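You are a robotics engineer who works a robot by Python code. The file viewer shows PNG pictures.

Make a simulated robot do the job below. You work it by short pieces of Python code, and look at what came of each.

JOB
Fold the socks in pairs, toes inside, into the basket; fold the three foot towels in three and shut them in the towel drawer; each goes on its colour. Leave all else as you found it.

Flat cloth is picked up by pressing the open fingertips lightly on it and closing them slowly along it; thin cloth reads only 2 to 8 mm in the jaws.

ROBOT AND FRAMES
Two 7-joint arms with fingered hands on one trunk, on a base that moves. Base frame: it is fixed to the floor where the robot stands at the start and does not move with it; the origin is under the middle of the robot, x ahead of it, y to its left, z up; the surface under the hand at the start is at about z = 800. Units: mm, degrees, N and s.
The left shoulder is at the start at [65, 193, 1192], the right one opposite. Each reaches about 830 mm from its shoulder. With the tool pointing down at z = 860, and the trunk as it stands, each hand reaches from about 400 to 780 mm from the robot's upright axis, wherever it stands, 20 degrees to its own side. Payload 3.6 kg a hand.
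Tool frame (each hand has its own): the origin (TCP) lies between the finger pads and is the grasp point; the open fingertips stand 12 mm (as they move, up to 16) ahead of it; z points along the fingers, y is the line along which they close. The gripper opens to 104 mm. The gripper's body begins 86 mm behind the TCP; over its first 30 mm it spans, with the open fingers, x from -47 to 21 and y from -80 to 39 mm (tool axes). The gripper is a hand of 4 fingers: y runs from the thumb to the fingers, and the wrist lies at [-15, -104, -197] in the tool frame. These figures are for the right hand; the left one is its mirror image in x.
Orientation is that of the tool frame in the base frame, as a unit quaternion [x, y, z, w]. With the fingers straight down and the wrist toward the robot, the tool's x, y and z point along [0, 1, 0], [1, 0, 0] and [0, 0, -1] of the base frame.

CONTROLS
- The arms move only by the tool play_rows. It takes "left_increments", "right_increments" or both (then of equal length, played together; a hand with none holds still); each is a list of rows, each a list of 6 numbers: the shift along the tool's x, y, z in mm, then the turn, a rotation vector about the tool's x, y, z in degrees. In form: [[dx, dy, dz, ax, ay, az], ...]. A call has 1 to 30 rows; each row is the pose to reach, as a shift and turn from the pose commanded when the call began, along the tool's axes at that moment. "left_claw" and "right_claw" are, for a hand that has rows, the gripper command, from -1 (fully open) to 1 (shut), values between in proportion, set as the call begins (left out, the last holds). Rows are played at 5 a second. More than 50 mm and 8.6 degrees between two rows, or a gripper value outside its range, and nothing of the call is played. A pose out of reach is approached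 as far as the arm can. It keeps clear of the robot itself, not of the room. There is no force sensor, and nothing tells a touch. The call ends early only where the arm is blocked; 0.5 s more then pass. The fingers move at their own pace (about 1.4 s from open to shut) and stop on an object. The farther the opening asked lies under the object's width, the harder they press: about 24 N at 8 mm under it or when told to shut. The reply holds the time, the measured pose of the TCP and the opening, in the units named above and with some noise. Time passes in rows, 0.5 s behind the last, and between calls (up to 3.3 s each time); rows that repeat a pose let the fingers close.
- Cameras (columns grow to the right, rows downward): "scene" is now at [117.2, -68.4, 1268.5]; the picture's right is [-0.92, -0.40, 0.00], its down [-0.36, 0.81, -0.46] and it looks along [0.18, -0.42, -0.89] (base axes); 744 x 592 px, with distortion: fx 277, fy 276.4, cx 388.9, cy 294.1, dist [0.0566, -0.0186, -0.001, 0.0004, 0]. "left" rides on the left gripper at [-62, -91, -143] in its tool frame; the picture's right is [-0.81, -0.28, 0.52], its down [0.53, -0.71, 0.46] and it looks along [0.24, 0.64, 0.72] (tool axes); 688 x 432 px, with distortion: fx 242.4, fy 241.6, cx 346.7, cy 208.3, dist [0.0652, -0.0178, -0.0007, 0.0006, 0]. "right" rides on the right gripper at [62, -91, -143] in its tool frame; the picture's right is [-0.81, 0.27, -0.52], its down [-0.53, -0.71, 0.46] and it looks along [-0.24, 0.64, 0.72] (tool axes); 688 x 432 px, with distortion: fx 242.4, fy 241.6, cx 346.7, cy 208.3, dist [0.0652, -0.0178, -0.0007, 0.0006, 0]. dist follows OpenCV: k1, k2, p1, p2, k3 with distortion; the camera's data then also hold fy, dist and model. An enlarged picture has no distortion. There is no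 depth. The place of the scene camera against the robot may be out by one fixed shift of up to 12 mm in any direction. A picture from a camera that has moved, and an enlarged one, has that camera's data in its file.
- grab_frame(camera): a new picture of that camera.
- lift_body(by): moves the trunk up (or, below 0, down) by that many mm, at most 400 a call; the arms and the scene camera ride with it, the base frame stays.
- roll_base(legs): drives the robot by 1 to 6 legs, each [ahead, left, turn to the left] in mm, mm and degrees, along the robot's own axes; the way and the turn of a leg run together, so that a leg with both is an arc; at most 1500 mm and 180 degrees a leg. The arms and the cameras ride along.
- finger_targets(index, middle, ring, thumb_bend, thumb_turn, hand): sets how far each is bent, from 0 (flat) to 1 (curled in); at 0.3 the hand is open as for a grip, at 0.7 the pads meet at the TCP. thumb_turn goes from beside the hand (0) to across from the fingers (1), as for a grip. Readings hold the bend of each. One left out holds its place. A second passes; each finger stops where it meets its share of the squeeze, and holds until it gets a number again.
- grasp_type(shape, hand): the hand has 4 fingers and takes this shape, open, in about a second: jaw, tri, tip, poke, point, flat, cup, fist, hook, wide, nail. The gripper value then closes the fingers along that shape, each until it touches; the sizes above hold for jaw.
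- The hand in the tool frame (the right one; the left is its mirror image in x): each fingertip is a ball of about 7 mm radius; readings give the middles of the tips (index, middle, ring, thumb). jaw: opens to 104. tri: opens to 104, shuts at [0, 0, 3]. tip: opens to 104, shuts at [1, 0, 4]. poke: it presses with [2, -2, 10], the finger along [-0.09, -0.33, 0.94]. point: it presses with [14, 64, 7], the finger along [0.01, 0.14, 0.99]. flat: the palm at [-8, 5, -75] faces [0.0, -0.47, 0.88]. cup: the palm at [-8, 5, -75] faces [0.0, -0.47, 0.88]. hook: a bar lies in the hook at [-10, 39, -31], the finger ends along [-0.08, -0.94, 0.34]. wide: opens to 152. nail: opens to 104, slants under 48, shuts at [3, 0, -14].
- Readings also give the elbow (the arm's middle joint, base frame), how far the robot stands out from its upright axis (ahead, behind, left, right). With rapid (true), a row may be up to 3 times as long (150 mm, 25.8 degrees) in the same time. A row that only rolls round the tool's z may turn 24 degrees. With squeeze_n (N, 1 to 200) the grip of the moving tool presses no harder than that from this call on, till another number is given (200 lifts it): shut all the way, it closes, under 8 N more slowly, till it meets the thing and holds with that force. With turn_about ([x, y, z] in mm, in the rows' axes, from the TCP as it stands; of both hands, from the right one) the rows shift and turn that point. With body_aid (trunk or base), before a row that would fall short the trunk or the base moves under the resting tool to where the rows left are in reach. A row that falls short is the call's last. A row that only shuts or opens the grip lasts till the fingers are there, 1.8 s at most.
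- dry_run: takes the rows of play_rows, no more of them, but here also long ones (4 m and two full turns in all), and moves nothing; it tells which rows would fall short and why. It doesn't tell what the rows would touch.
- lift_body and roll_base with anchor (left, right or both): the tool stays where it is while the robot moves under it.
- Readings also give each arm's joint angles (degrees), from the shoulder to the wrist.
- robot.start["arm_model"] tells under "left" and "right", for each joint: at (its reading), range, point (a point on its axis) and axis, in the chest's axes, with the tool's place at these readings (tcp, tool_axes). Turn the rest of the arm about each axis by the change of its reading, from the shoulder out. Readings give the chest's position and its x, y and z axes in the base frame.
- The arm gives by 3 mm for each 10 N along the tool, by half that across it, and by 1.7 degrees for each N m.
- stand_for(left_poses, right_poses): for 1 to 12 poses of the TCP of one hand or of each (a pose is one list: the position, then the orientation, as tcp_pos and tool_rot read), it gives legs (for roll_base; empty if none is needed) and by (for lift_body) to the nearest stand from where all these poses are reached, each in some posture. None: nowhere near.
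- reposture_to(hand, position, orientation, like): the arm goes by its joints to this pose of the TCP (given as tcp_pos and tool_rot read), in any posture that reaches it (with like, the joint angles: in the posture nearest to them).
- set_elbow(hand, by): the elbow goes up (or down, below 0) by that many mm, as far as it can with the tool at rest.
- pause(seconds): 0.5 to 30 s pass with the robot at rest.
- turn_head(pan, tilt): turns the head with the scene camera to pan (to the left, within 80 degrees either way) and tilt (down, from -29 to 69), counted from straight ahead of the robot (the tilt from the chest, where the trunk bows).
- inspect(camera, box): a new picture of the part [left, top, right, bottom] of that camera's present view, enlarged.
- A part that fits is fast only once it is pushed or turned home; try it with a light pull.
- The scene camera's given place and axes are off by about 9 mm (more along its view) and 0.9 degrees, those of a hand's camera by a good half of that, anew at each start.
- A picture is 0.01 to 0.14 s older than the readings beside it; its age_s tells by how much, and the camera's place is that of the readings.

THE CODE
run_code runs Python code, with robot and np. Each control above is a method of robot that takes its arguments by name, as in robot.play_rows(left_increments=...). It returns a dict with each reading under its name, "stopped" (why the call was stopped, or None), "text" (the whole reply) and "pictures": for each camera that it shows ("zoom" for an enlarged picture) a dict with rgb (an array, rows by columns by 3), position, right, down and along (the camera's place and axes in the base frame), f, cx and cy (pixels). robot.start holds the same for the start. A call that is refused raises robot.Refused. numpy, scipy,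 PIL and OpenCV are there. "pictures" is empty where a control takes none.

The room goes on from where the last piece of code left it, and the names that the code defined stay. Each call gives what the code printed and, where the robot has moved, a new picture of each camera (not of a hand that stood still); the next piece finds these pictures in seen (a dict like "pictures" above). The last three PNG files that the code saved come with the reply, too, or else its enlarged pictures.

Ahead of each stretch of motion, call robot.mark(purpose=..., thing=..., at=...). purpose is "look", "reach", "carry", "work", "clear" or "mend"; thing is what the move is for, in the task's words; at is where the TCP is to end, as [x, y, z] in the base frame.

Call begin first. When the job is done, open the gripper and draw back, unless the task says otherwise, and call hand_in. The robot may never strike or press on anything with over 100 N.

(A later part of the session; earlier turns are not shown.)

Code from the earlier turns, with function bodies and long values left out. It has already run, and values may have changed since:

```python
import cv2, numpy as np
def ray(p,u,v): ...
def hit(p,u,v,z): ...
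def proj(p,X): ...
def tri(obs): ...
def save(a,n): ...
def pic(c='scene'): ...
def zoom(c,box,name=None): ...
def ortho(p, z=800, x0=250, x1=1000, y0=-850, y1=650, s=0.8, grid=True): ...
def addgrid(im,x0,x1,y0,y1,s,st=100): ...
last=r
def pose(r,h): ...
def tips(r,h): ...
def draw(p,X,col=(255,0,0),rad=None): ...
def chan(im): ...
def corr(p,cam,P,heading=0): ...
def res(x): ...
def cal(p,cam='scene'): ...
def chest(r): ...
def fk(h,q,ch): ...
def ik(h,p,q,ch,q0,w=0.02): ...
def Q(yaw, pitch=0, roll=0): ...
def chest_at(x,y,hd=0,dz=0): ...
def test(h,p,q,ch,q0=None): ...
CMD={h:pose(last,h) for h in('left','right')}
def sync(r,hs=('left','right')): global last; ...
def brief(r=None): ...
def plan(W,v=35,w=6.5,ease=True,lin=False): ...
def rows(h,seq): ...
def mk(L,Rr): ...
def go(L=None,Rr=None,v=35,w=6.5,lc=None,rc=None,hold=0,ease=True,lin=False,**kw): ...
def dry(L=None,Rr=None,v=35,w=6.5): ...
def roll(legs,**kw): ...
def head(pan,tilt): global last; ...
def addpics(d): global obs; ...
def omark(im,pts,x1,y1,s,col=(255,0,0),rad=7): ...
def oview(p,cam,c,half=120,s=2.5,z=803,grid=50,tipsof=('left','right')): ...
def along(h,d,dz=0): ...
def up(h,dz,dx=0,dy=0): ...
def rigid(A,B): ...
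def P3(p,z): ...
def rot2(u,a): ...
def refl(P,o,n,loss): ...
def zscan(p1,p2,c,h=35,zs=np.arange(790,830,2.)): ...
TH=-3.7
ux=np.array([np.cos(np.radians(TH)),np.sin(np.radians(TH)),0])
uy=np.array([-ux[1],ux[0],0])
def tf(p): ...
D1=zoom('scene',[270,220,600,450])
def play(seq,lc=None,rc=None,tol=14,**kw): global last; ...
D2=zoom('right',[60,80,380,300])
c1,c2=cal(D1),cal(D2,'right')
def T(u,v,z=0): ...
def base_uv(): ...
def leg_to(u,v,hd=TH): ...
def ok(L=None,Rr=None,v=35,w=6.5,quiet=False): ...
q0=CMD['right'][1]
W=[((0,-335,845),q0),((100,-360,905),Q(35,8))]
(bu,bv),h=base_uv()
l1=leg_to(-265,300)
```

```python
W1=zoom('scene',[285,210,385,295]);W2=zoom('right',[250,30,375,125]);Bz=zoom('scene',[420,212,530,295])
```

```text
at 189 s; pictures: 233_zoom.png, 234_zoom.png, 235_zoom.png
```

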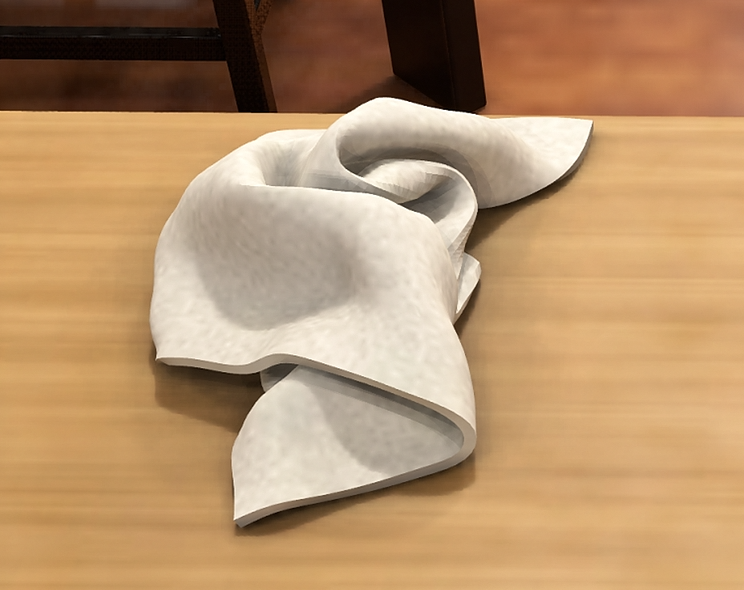

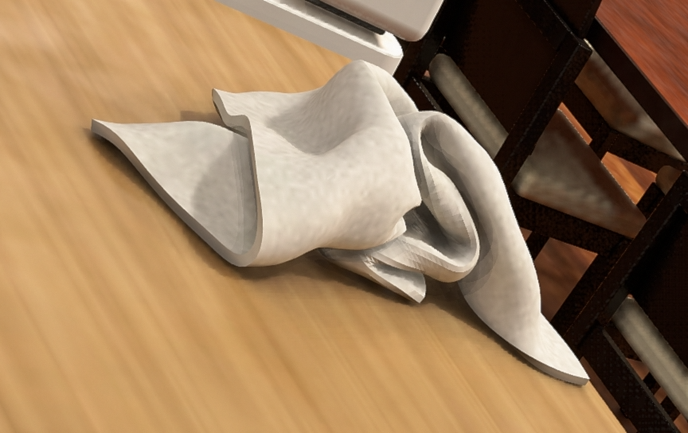

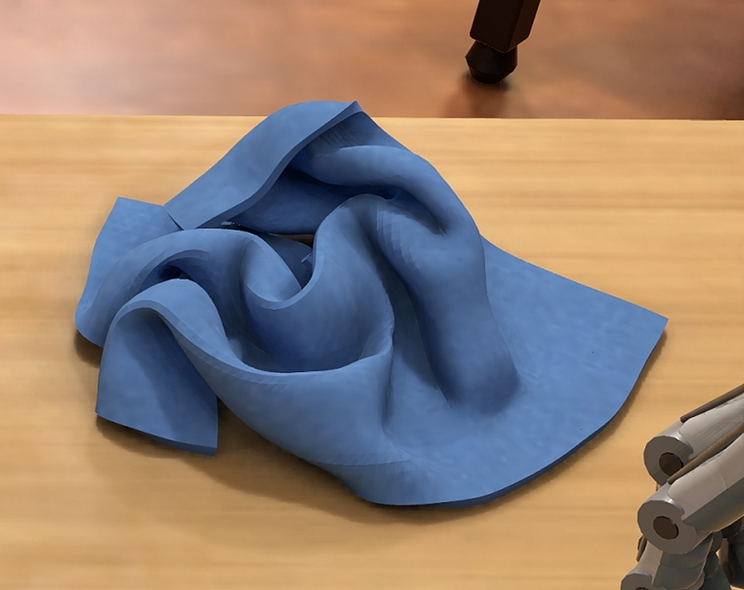

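```python
c1,c2=cal(W1),cal(W2,'right')
pts=[]
for nm,u1,u2 in [('A',(236,521),(93,124)),('fold',(470,440),(252,260)),('hump',(283,357),(246,118)),('B',(157,358),(214,92)),('C',(592,122),(587,380)),('D?',(478,265),(421,299)),('top',(240,175),(360,63))]:
    X,e=tri([(c1,*u1),(c2,*u2)]);print(nm,X.round(0),tf(X),np.round(e,1));pts.append(X)
print(np.linalg.norm(np.diff(np.array(pts[:4]),axis=0),axis=1))
save(oview(W1,'scene',(910,430),(130,130),3,z=812,grid=50),'o1.png')
```

```text
A [802. 440. 806.] [772. 491. 806.] [0.5 0.5]
fold [831. 361. 812.] [806. 414. 812.] [0.1 0.1]
hump [855. 425. 833.] [826. 479. 833.] [0.7 0.7]
B [878. 476. 815.] [846. 532. 815.] [0.6 0.6]
C [1028.  319.  807.] [1005.  385.  807.] [0.5 0.5]
D? [935. 363. 807.] [910. 423. 807.] [0.2 0.2]
top [916. 442. 864.] [886. 500. 864.] [1.9 1.9]
[84.472 71.828 59.441]
at 189 s; pictures: o1.png
```

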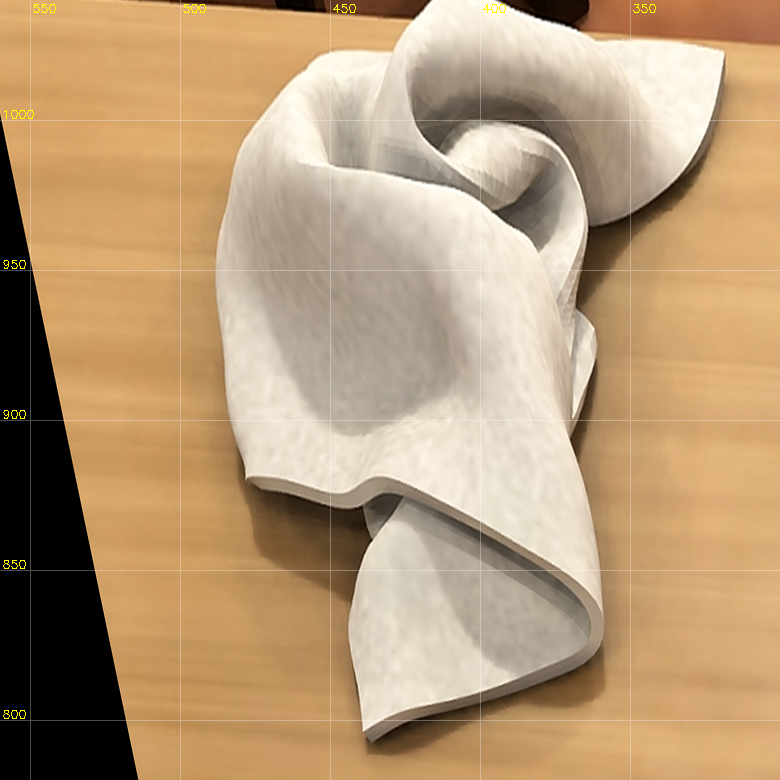

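```python
robot.mark(purpose="reach", thing="corner of the white foot towel", at=[812,431,812])
W=[((720,490,880),Q(-40,3)),((809,433,838),Q(-35,4))]
assert ok(L=W)
go(W,v=[40,25],lc=0.3)
brief()
a=zoom('left',[260,150,460,350])
save(oview(a,'left',(830,420),(70,80),5,z=805,grid=20),'o1.png');save(a['rgb'],'z.png')
```

```text
t 191.9 stopped None base [140.7, 299.2, -3.5] chest [189.1, 295.9, 1200.5]
  left [809.5 434.5 838.6] off [0.5 1.5 0.6] rot 0.3 gap 37.2 elbow [443.4, 587.6, 1002.8] q [70, 24, -29, 67, 50, -61, -19]
  right [623.2  26.5 905.5] off [0.  0.  0.3] rot 0.0 gap 35.9 elbow [263.6, -180.5, 1076.4] q [51, 66, -31, 112, 74, -50, -8]
at 192 s; pictures: scene, left, o1.png, z.png
```

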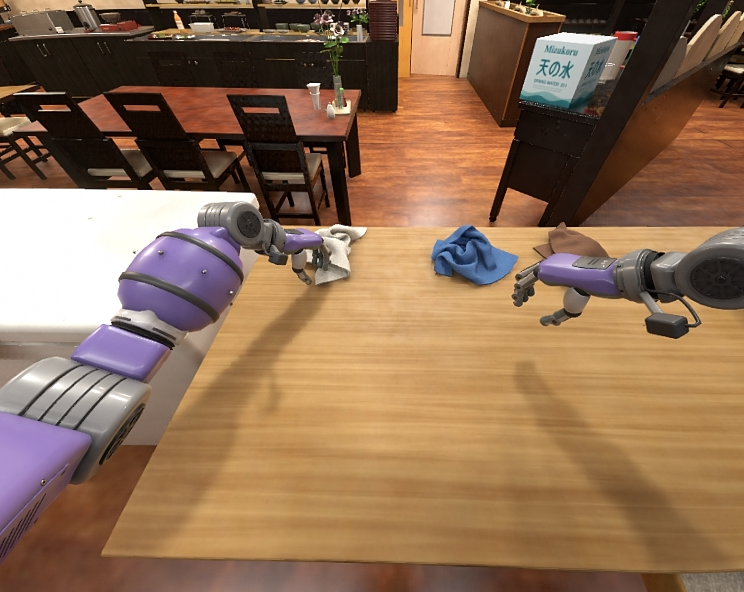

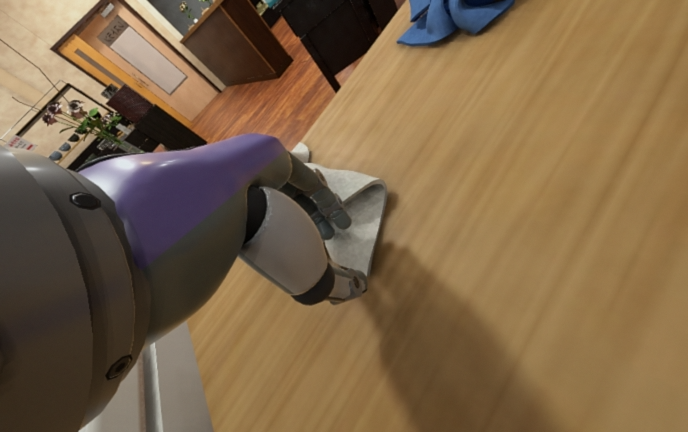

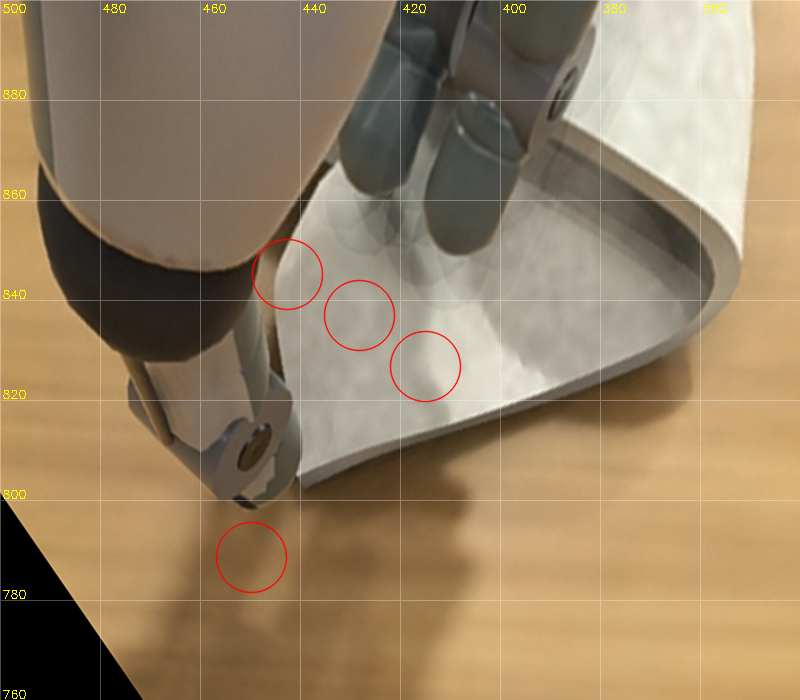

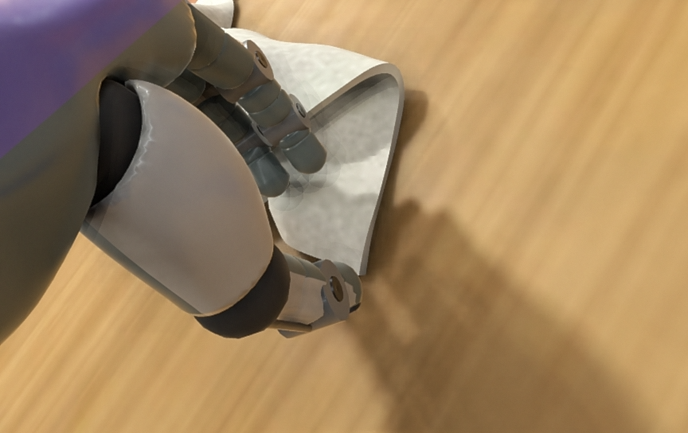

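```python
go([((814,428,820),None),((814,428,812),None)],v=[12,6])
print(tips(last,'left'))
go([(along('left',18,0.3),None)],v=6,ease=False,lc=1,hold=3,squeeze_n=24)
brief();print(tips(last,'left'))
a=zoom('left',[290,180,430,320])
```

```text
[[832.178 410.539 811.823]
 [842.912 424.136 812.734]
 [850.495 438.11  816.355]
 [794.059 445.239 809.31 ]]
t 194.8 stopped None base [140.8, 299.2, -3.5] chest [189.7, 295.8, 1201.0]
  left [830.1 416.5 813.8] off [ 1.4 -1.2  1.5] rot 0.5 gap 0.0 elbow [455.8, 561.5, 1000.8] q [73, 19, -30, 56, 49, -56, -24]
  right [622.8  26.3 905.5] off [-0.4 -0.2  0.3] rot 0.0 gap 35.9 elbow [263.6, -180.5, 1076.4] q [51, 66, -31, 112, 74, -50, -8]
[[830.932 408.933 809.257]
 [840.787 422.786 808.887]
 [847.012 437.851 814.556]
 [824.002 421.199 809.411]]
at 195 s; pictures: scene, left, 242_zoom.png
```

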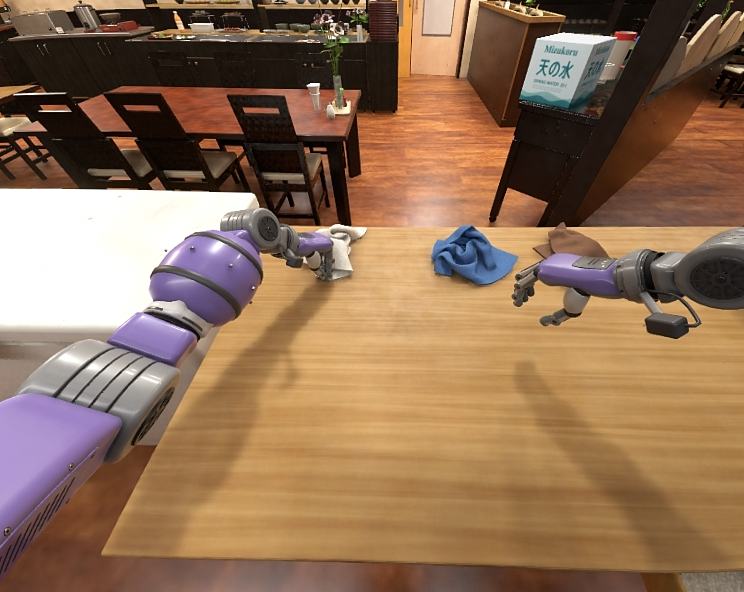

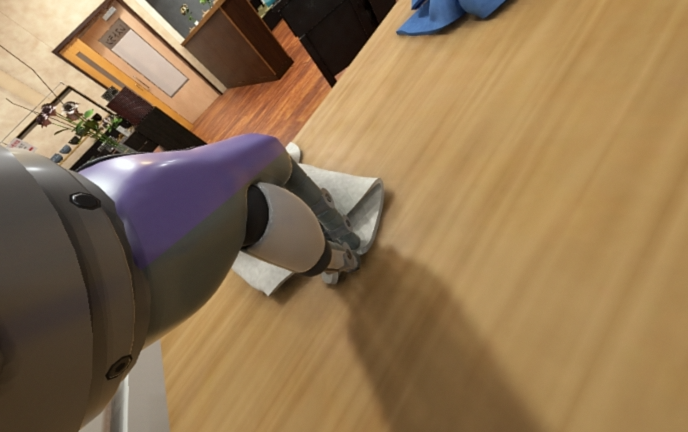

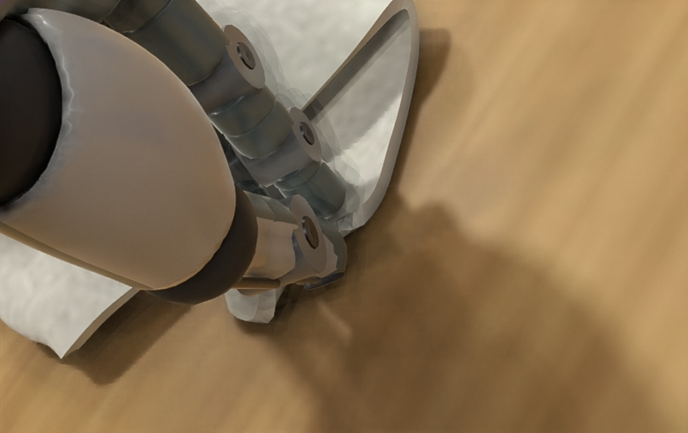

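```python
robot.mark(purpose="work", thing="spread the white foot towel", at=[570,445,835])
go([((822,419,828),None),((740,430,835),Q(-38,2))],v=[10,22])
a=zoom('left',[230,140,450,340]);z=zoom('scene',[260,210,400,330])
```

```text
at 197 s; pictures: scene, left, 245_zoom.png, 246_zoom.png
```

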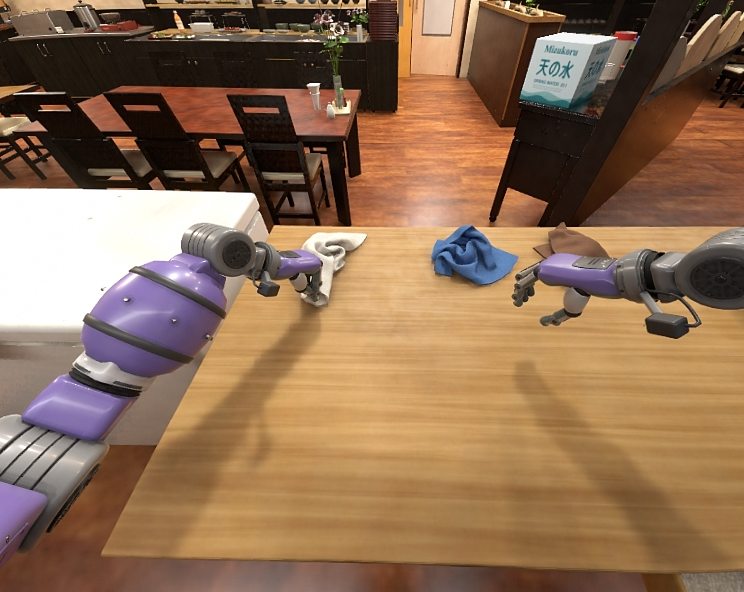

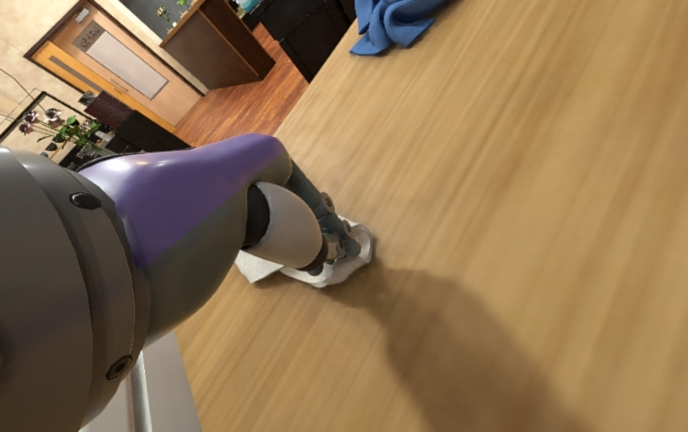

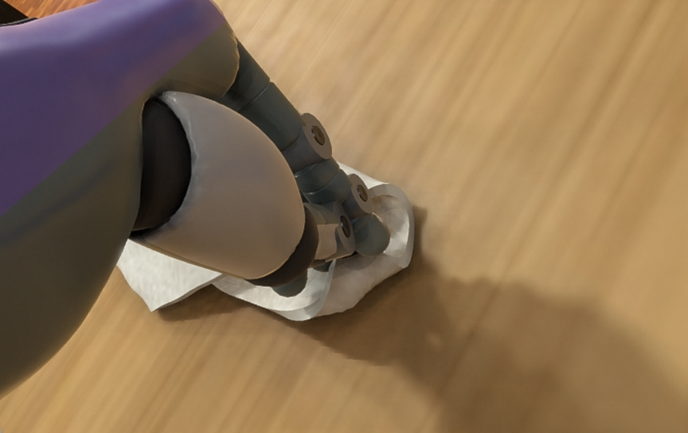

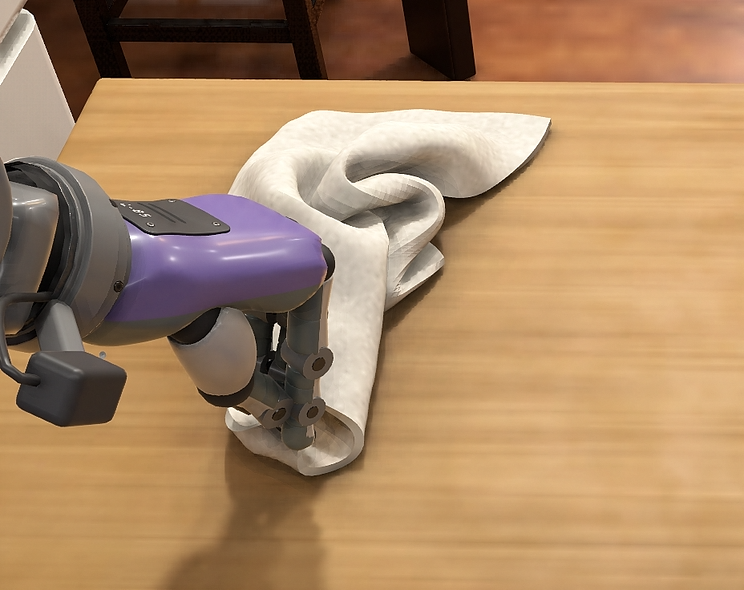

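```python
go([((540,440,835),Q(-45,0))],v=25)
brief();print(last['left_fingertips'])
a=zoom('left',[180,140,450,380]);z=zoom('scene',[220,250,420,430]);b=zoom('right',[60,0,300,150])
```

```text
t 199.1 stopped None base [140.8, 299.2, -3.5] chest [190.1, 296.1, 1200.9]
  left [540.  441.1 836.3] off [0.  1.1 1.3] rot 0.3 gap 0.0 elbow [265.6, 715.3, 980.1] q [28, 49, -20, 130, 47, -67, 2]
  right [623.1  26.5 905.4] off [-0.1  0.   0.2] rot 0.0 gap 35.9 elbow [263.6, -180.5, 1076.4] q [51, 66, -31, 112, 74, -50, -8]
[[-7.3, -1.4, 2.9], [7.8, 3.8, 5.2], [26.5, 0.1, -0.1], [-0.2, 4.0, -0.3]]
at 199 s; pictures: scene, left, 249_zoom.png, 250_zoom.png, 251_zoom.png
```

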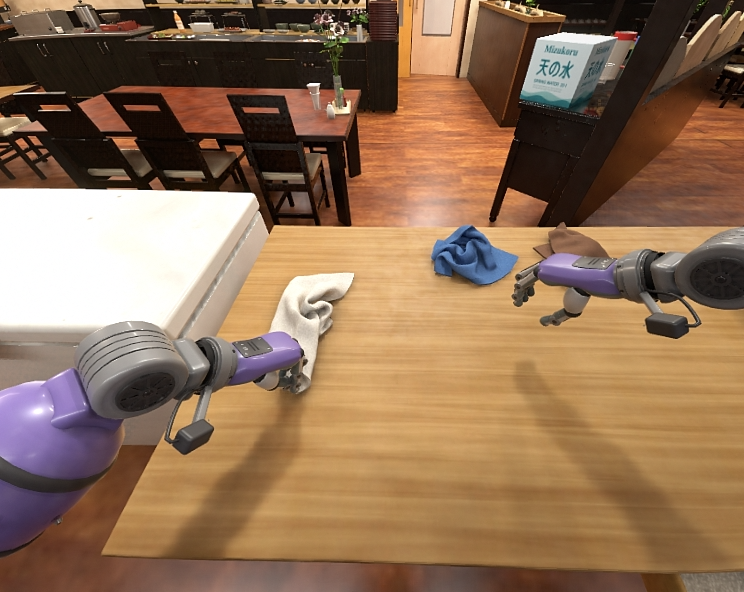

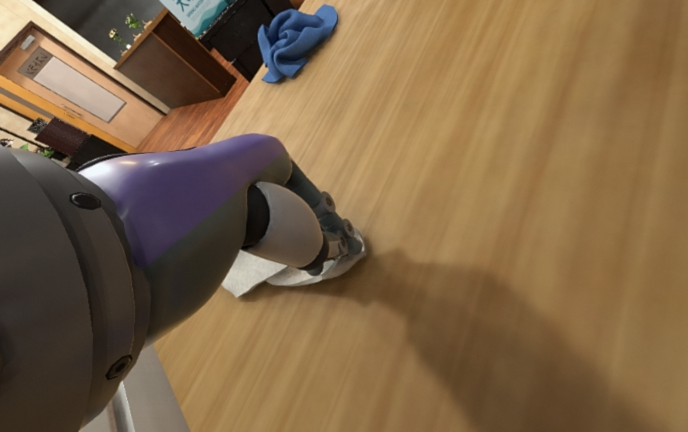

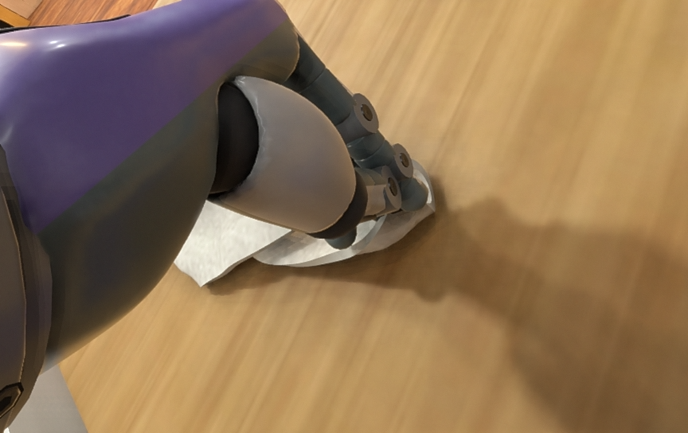

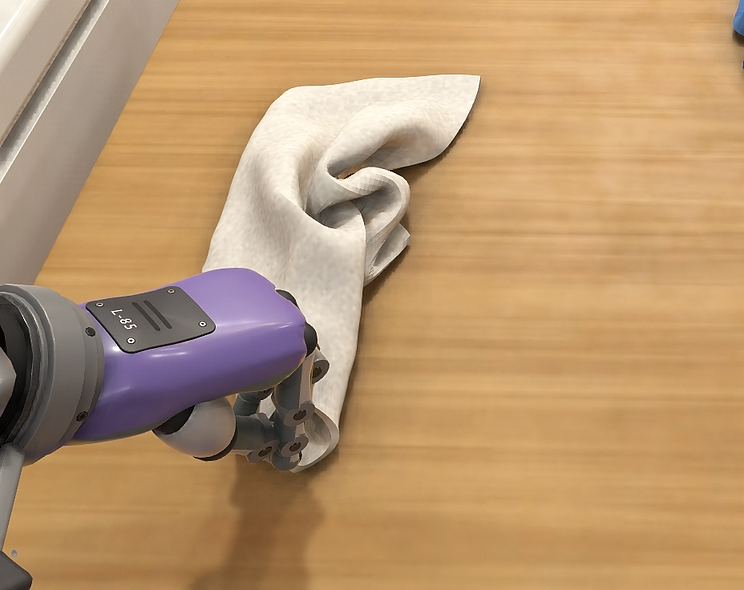

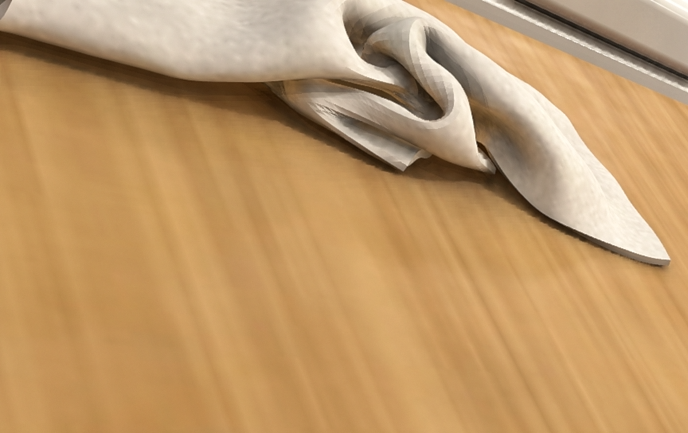

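```python
go([((470,400,828),Q(-40,0)),((450,388,820),Q(-38,0))],v=22)
robot.mark(purpose="reach", thing="left corner of the white towel's long side", at=[540,460,812])
go([((448,388,822),None)],lc=0.2,hold=2,ease=False)
go([((450,400,860),Q(-30,0)),((490,500,890),Q(-12,0))],v=[18,30])
brief()
z=zoom('scene',[240,280,420,480]);a=zoom('left',[300,130,600,430])
save(np.hstack([oview(z,'scene',(590,410),(180,120),2.5,z=806),oview(a,'left',(590,410),(180,120),2.5,z=806)]),'o1.png');save(z['rgb'],'z.png')
```

```text
STOPPED None time_s: 202.4
left_tcp_pos: [459.3, 392.8, 821.1]
left_tool_rot: [0.902, 0.431, -0.001, -0.001]
left_finger_gap: 41.3
left_shape: jaw
left_bend: [0.54, 0.54, 0.54, 0.54, 1.0]
left_fingertips: [[-5.3, 28.0, 3.6], [11.2, 27.4, 4.1], [28.5, 29.1, -0.3], [0.0, -29.2, 3.1]]
left_joint angles: [15.0, 41.5, -25.7, 143.7, 23.3, -72.9, 14.0]
left_elbow: [208.6, 685.1, 946.1]
left hand out of reach, approac
t 202.4 stopped None base [140.8, 299.2, -3.5] chest [190.1, 296.0, 1201.3]
  left [459.3 392.8 821.1] off [ -30.7 -107.2  -68.9] rot 26.9 gap 41.3 elbow [208.6, 685.1, 946.1] q [15, 42, -26, 144, 23, -73, 14]
  right [623.2  26.5 905.4] off [0.  0.  0.2] rot 0.0 gap 35.9 elbow [263.6, -180.5, 1076.4] q [51, 66, -31, 112, 74, -50, -8]
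Traceback (most recent call last):
  File "code80", line 5, in <module>
    go([((450,400,860),Q(-30,0)),((490,500,890),Q(-12,0))],v=[18,30])
    ~~^^^^^^^^^^^^^^^^^^^^^^^^^^^^^^^^^^^^^^^^^^^^^^^^^^^^^^^^^^^^^^^
  File "code12", line 64, in go
    return play(seq,lc,rc,**kw)
  File "code70", line 17, in play
    print('STOPPED',r['stopped'],r['text'][:400]);brief(r);sync(r,list(seq));raise RuntimeError('stopped')
                                                                             ^^^^^^^^^^^^^^^^^^^^^^^^^^^^^
RuntimeError: stopped
at 202 s; pictures: scene, left
```

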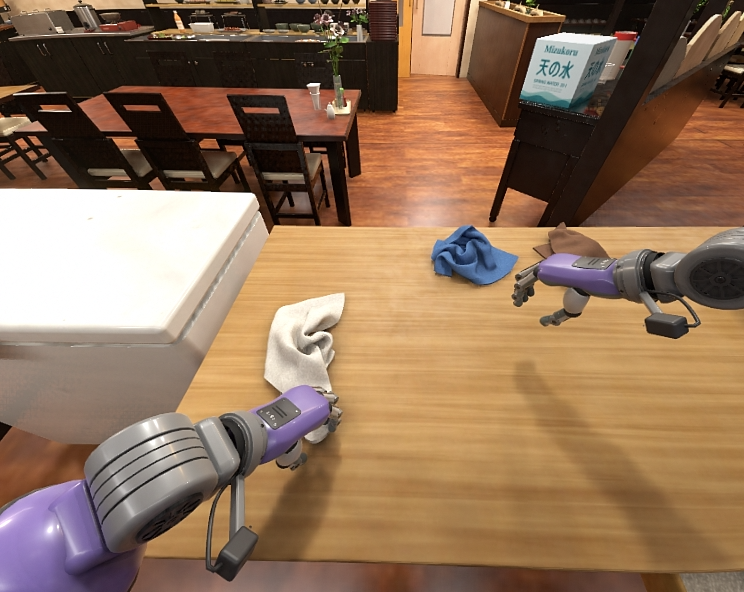

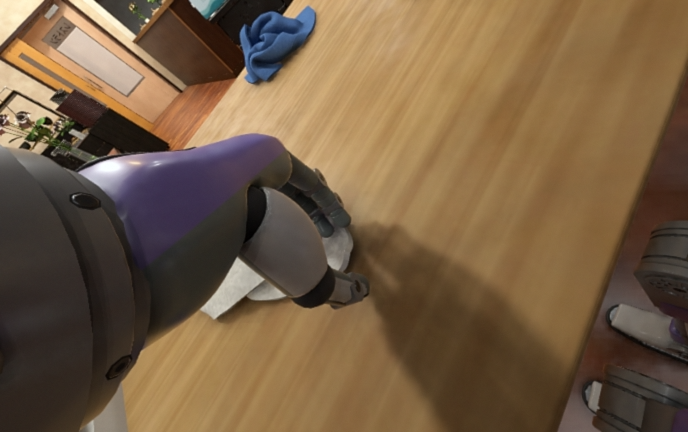

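```python
W=[((478,402,845),Q(-38,-3)),((520,470,872),Q(-15,0))]
print(ok(L=W))
if ok(L=W,quiet=True):
    go(W,v=[16,30])
    brief()
    z=zoom('scene',[230,280,410,480]);a=zoom('left',[300,130,600,430])
    save(np.hstack([oview(z,'scene',(600,410),(180,120),2.5,z=806),oview(a,'left',(600,410),(180,120),2.5,z=806)]),'o1.png');save(z['rgb'],'z.png')
```

```text
left hand would fall short: row 4 (row 4: joint 4 at its end (1 is at the shoulder); short by 22.0 mm and 6.0 degrees; the last pose is in reach with the trunk moved by 50.0 mm; with body_aid the robot looks for a place from which the rows are in reach)
left fingertips at the last pose, as now bent (base frame): [[545.0, 458.0, 868.0], [549.0, 475.0, 868.0], [554.0, 491.0, 872.0], [491.0, 479.0, 869.0]]
False
at 202 s; pictures: scene
```

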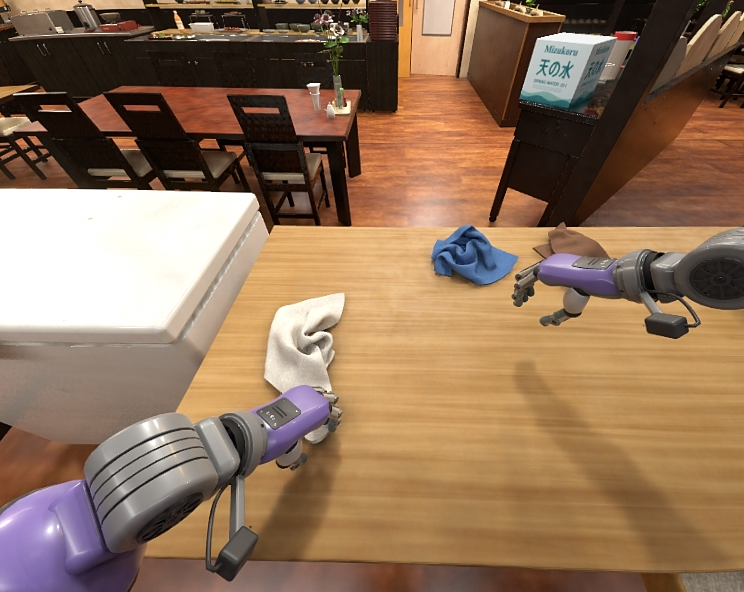

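```python
def wrist(h,p,q): return np.array(p,float)+q.apply([15 if h=='left' else -15,-104.5,-197.3])
def shoulder(h,ch=None):
    c,M=ch or chest(last);return c+M@np.array([20,192.6 if h=='left' else -192.6,0])
def wd(h,p,q,ch=None): return round(float(np.linalg.norm(wrist(h,p,q)-shoulder(h,ch))))
W=[((482,400,846),Q(-38,-6)),((552,462,862),Q(-8,-3))]
print([wd('left',*w) for w in W],wd('left',*CMD['left']))
assert ok(L=W)
go(W,v=[16,30])
brief()
z=zoom('scene',[230,280,410,480]);a=zoom('left',[250,130,560,430])
save(np.hstack([oview(z,'scene',(600,410),(180,120),2.5,z=806),oview(a,'left',(600,410),(180,120),2.5,z=806)]),'o1.png');save(a['rgb'],'z.png')
```

```text
[251, 274] 243
t 204.4 stopped None base [140.8, 299.2, -3.5] chest [190.0, 296.0, 1201.3]
  left [552.8 464.  861.6] off [ 0.8  2.  -0.4] rot 0.2 gap 41.3 elbow [263.6, 659.7, 935.1] q [28, 36, -16, 137, 22, -92, 31]
  right [623.1  26.5 905.4] off [-0.1  0.   0.2] rot 0.0 gap 35.9 elbow [263.6, -180.5, 1076.4] q [51, 66, -31, 112, 74, -50, -8]
at 204 s; pictures: scene, left, o1.png, z.png
```

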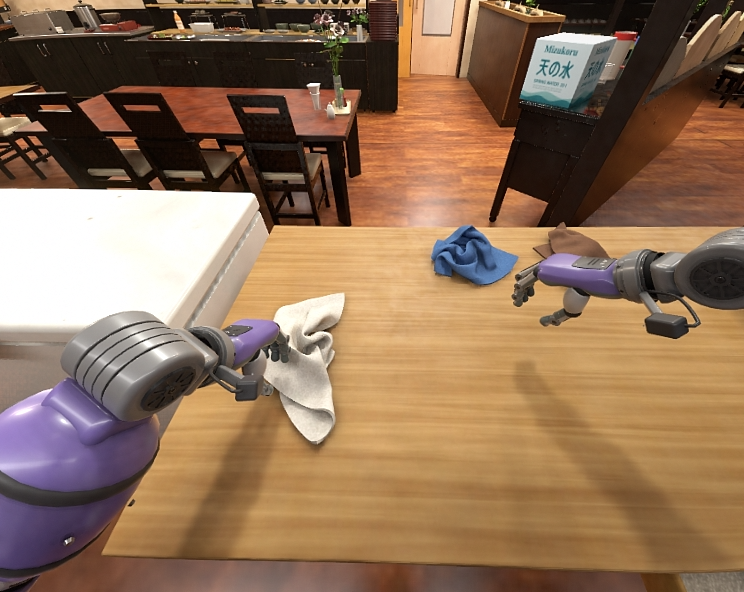

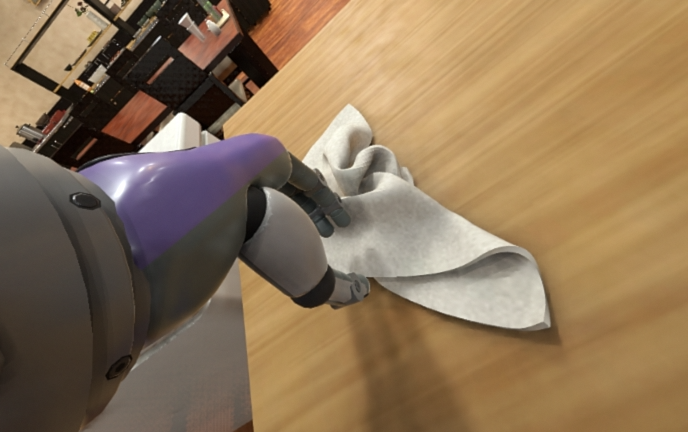

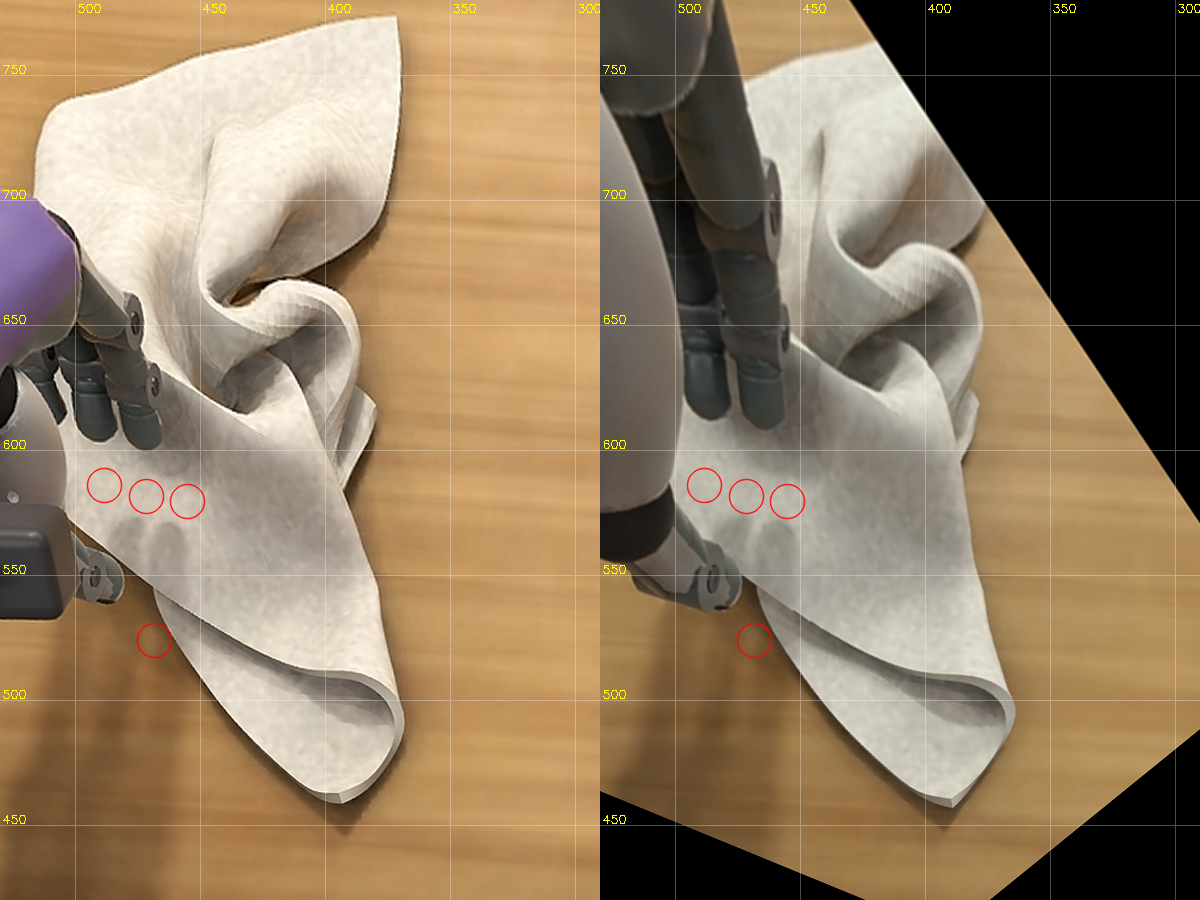

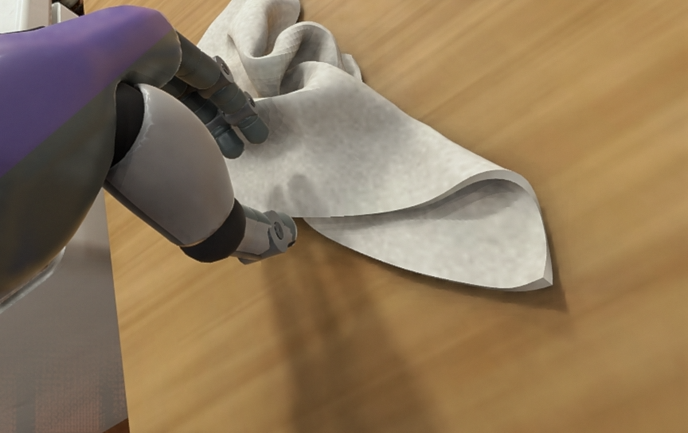

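```python
p=cal(pic());print(hit(p,264,377,806),hit(p,264,377,812))
WL=[((572,495,855),Q(-22,2)),((574,503,840),Q(-30,4))];WR=[((700,240,890),Q(18,5)),((757,388,838),Q(5,0))]
print([wd('left',*w) for w in WL],[wd('right',*w) for w in WR])
assert ok(WL,WR)
go(WL,WR,v=[40,28],lc=0.3,rc=0.3)
brief()
a=zoom('left',[270,170,450,350]);b=zoom('right',[240,170,420,350])
save(np.hstack([oview(a,'left',(590,490),(70,70),5,z=806,grid=20),oview(b,'right',(750,400),(70,70),5,z=805,grid=20)]),'o1.png');save(np.hstack([a['rgb'],b['rgb']]),'z.png')
```

```text
[573.473 502.33  806.   ] [570.449 499.603 812.   ]
[301, 320] [417, 549]
t 207.5 stopped None base [140.7, 299.1, -3.5] chest [188.7, 296.5, 1200.1]
  left [573.8 504.7 840.9] off [-0.2  1.7  0.9] rot 0.2 gap 37.2 elbow [232.3, 719.9, 980.4] q [19, 48, -5, 127, 46, -63, 4]
  right [756.  387.7 834.8] off [-1.  -0.3 -3.2] rot 0.1 gap 37.3 elbow [456.8, 151.5, 1022.0] q [81, -7, -61, 60, 15, -71, 50]
at 207 s; pictures: scene, right, left, o1.png, z.png
```

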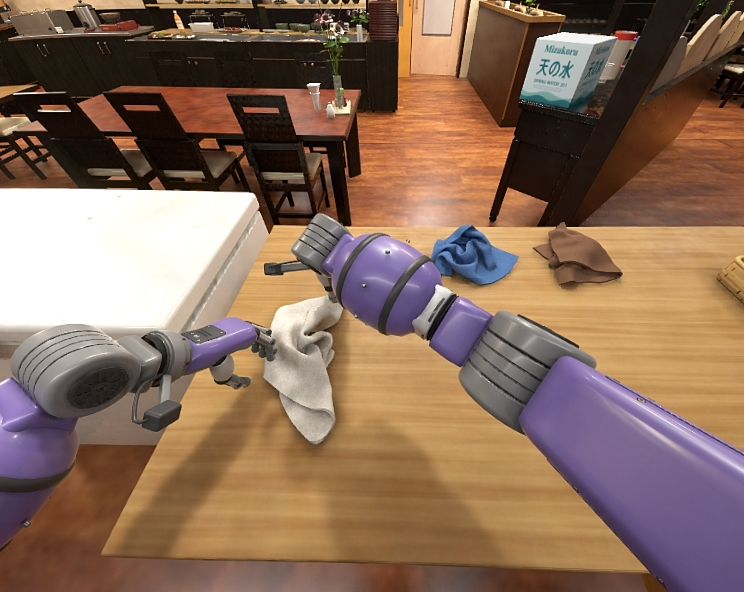

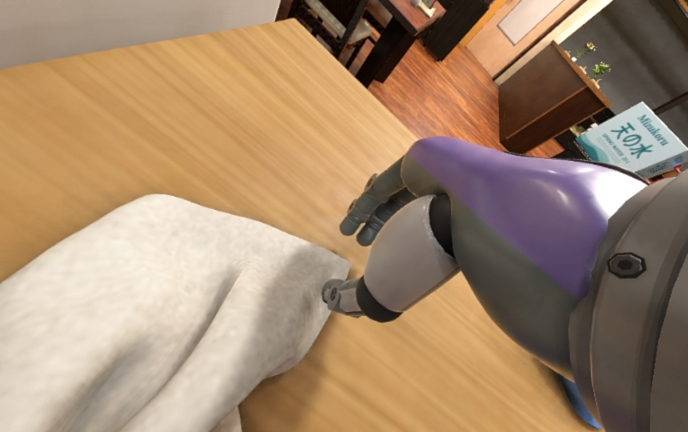

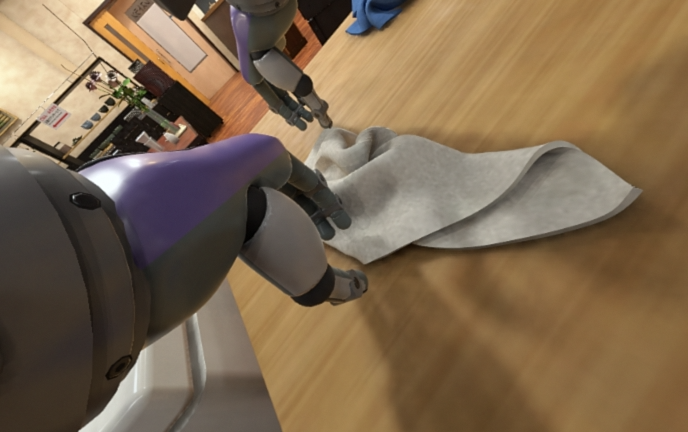

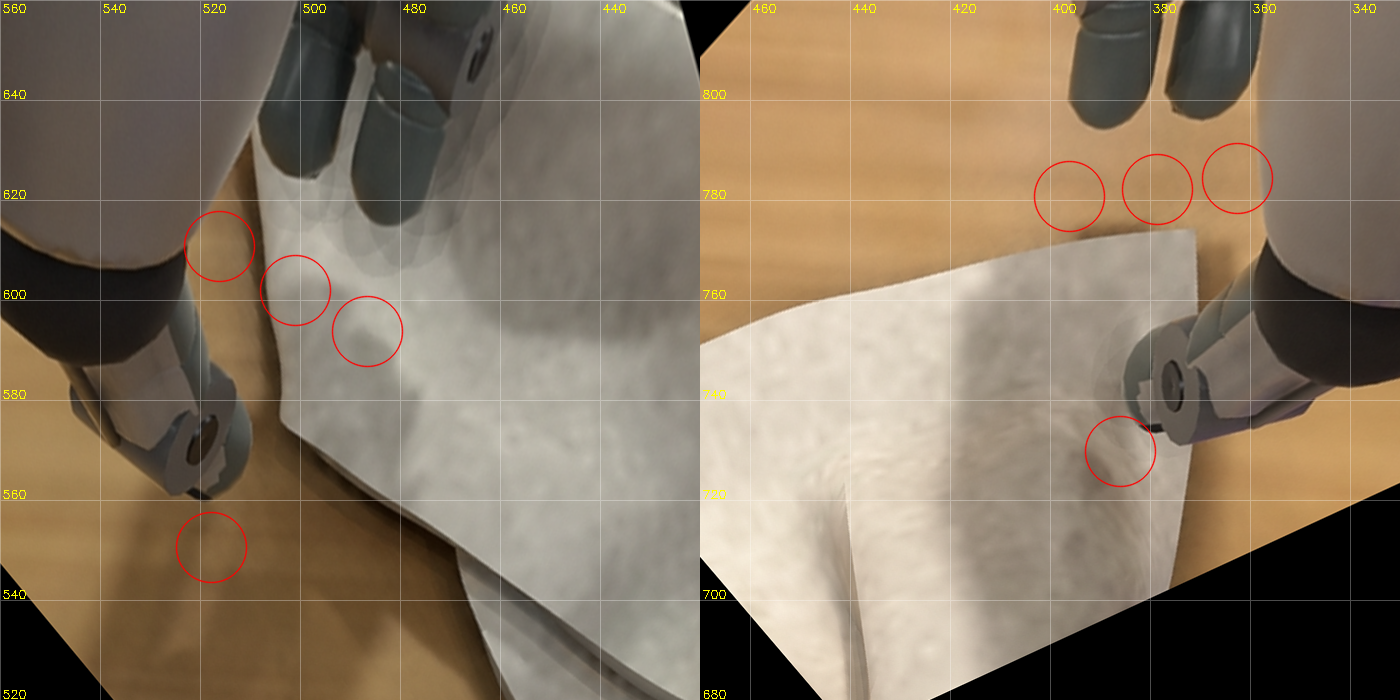

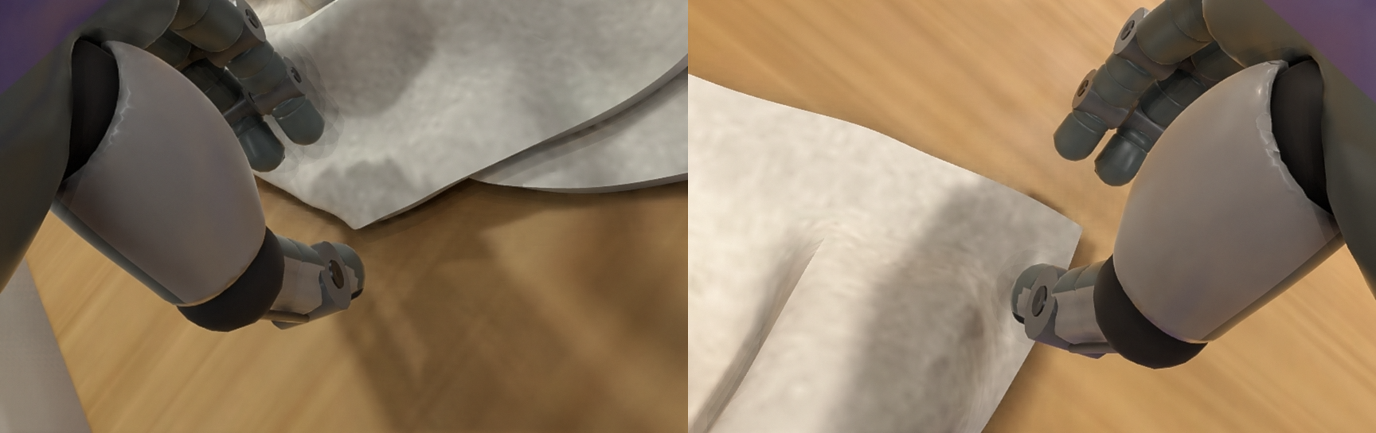

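```python
go([((583,492,824),Q(-15,4)),((583,492,812),None)],[((759,391,824),Q(10,-2)),((759,391,814),None)],v=[14,6])
brief();print(tips(last,'left'),tips(last,'right'))
go([(along('left',17,0.3),None)],[(along('right',-17,0),None)],v=6,ease=False,lc=1,rc=1,hold=3,squeeze_n=18)
brief();print(last['left_fingertips'],last['right_fingertips'])
a=zoom('left',[280,180,430,330]);b=zoom('right',[260,180,410,330])
```

```text
t 209.1 stopped None base [140.7, 299.2, -3.5] chest [189.5, 296.0, 1200.5]
  left [583.8 493.4 815. ] off [0.8 1.4 3. ] rot 0.3 gap 37.4 elbow [223.3, 673.2, 942.5] q [19, 38, -9, 127, 25, -68, 18]
  right [760.6 389.8 815.3] off [ 1.6 -1.2  1.3] rot 0.4 gap 37.6 elbow [469.3, 147.9, 1045.3] q [86, -6, -72, 53, 28, -62, 49]
[[606.795 481.259 812.561]
 [610.851 497.563 813.762]
 [616.445 514.075 817.276]
 [557.98  499.887 810.219]] [[784.306 400.301 809.858]
 [787.257 382.848 810.94 ]
 [790.91  367.035 814.396]
 [734.341 386.782 812.684]]
t 210.8 stopped None base [140.8, 299.2, -3.5] chest [189.5, 295.9, 1200.0]
  left [599.9 488.7 815.1] off [0.5 1.1 2.8] rot 0.4 gap 2.0 elbow [244.7, 669.7, 936.1] q [23, 37, -11, 124, 25, -69, 18]
  right [742.7 387.5 815.2] off [ 0.4 -0.5  1.2] rot 0.4 gap 0.0 elbow [476.4, 128.2, 1050.2] q [88, -2, -78, 61, 31, -64, 56]
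[[-5.8, 8.4, 3.9], [11.0, 6.8, 4.4], [27.5, 3.0, 0.3], [0.0, -11.2, 4.0]] [[6.2, 5.2, 5.4], [-11.1, 4.9, 3.3], [-27.6, 2.7, 0.1], [-1.2, -13.1, 4.8]]
at 211 s; pictures: scene, right, left, 273_zoom.png, 274_zoom.png
```

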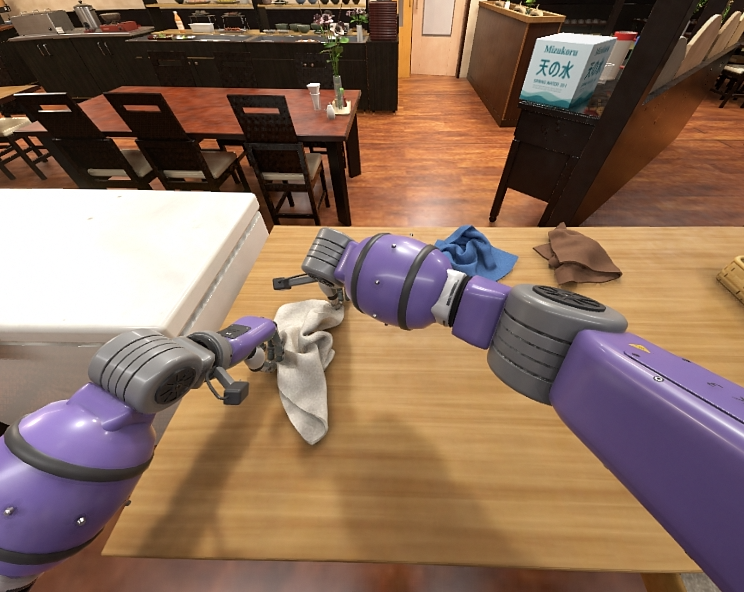

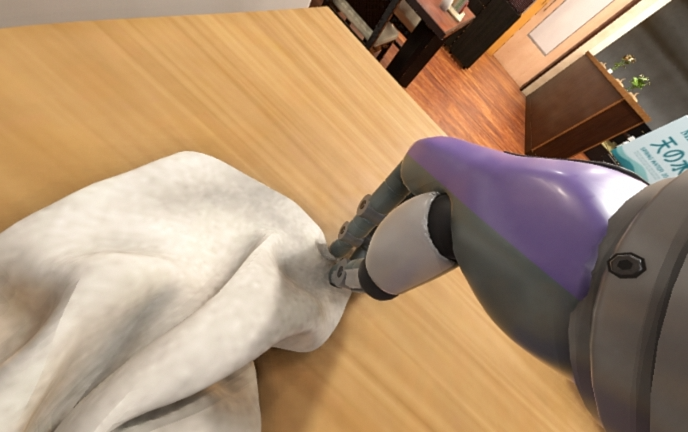

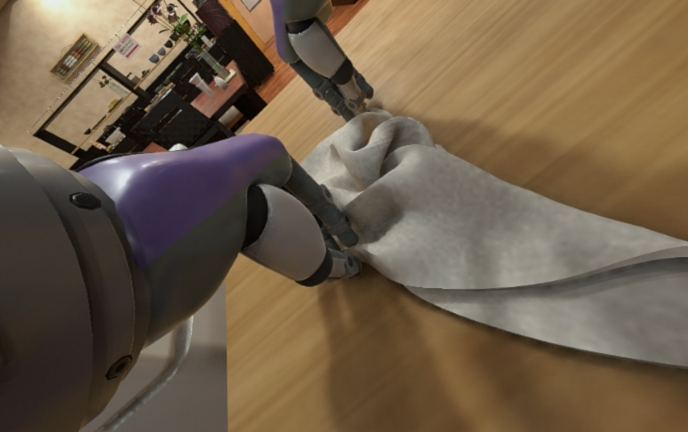

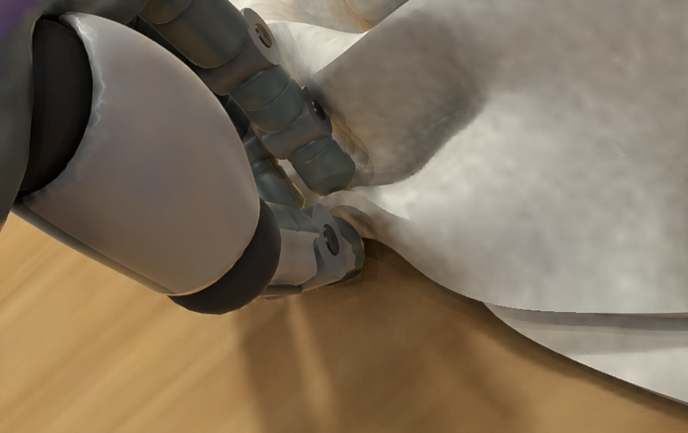

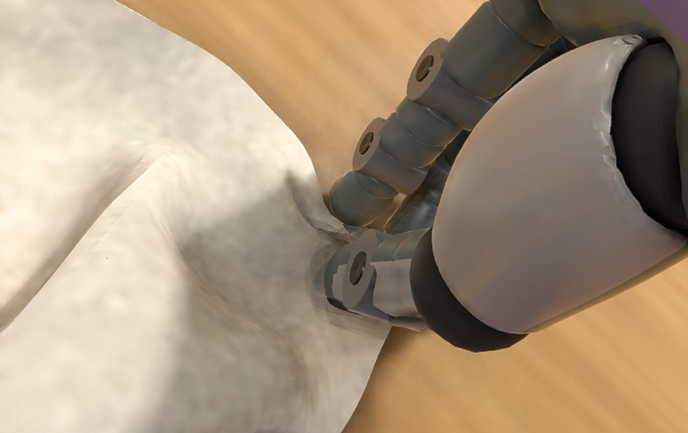

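```python
robot.mark(purpose="work", thing="spread the white foot towel", at=[620,480,1060])
WL=[up('left',12),((605,490,880),Q(-25,4))];WR=[up('right',12),((728,365,880),Q(12,3))]
assert ok(WL,WR)
go(WL,WR,v=[8,18])
brief();print(last['left_fingertips'],last['right_fingertips'])
a=zoom('left',[280,180,430,330]);b=zoom('right',[260,180,410,330])
```

```text
t 212.5 stopped None base [140.8, 299.2, -3.5] chest [189.9, 296.1, 1200.5]
  left [603.  491.2 880.4] off [-2.   1.2  0.4] rot 0.2 gap 0.4 elbow [273.0, 697.5, 965.8] q [30, 44, -8, 128, 42, -74, 11]
  right [730.3 364.7 880. ] off [ 2.3 -0.3  0. ] rot 0.3 gap 0.0 elbow [485.5, 71.6, 1072.2] q [92, 8, -80, 81, 32, -70, 61]
[[-5.9, 6.0, 5.3], [11.6, 5.3, 3.5], [28.0, -0.2, 0.1], [0.6, -8.9, 3.5]] [[4.2, -3.7, 2.4], [-10.8, 2.6, 3.4], [-27.5, 0.6, 0.0], [-3.0, -6.9, 2.9]]
at 213 s; pictures: scene, right, left, 278_zoom.png, 279_zoom.png
```

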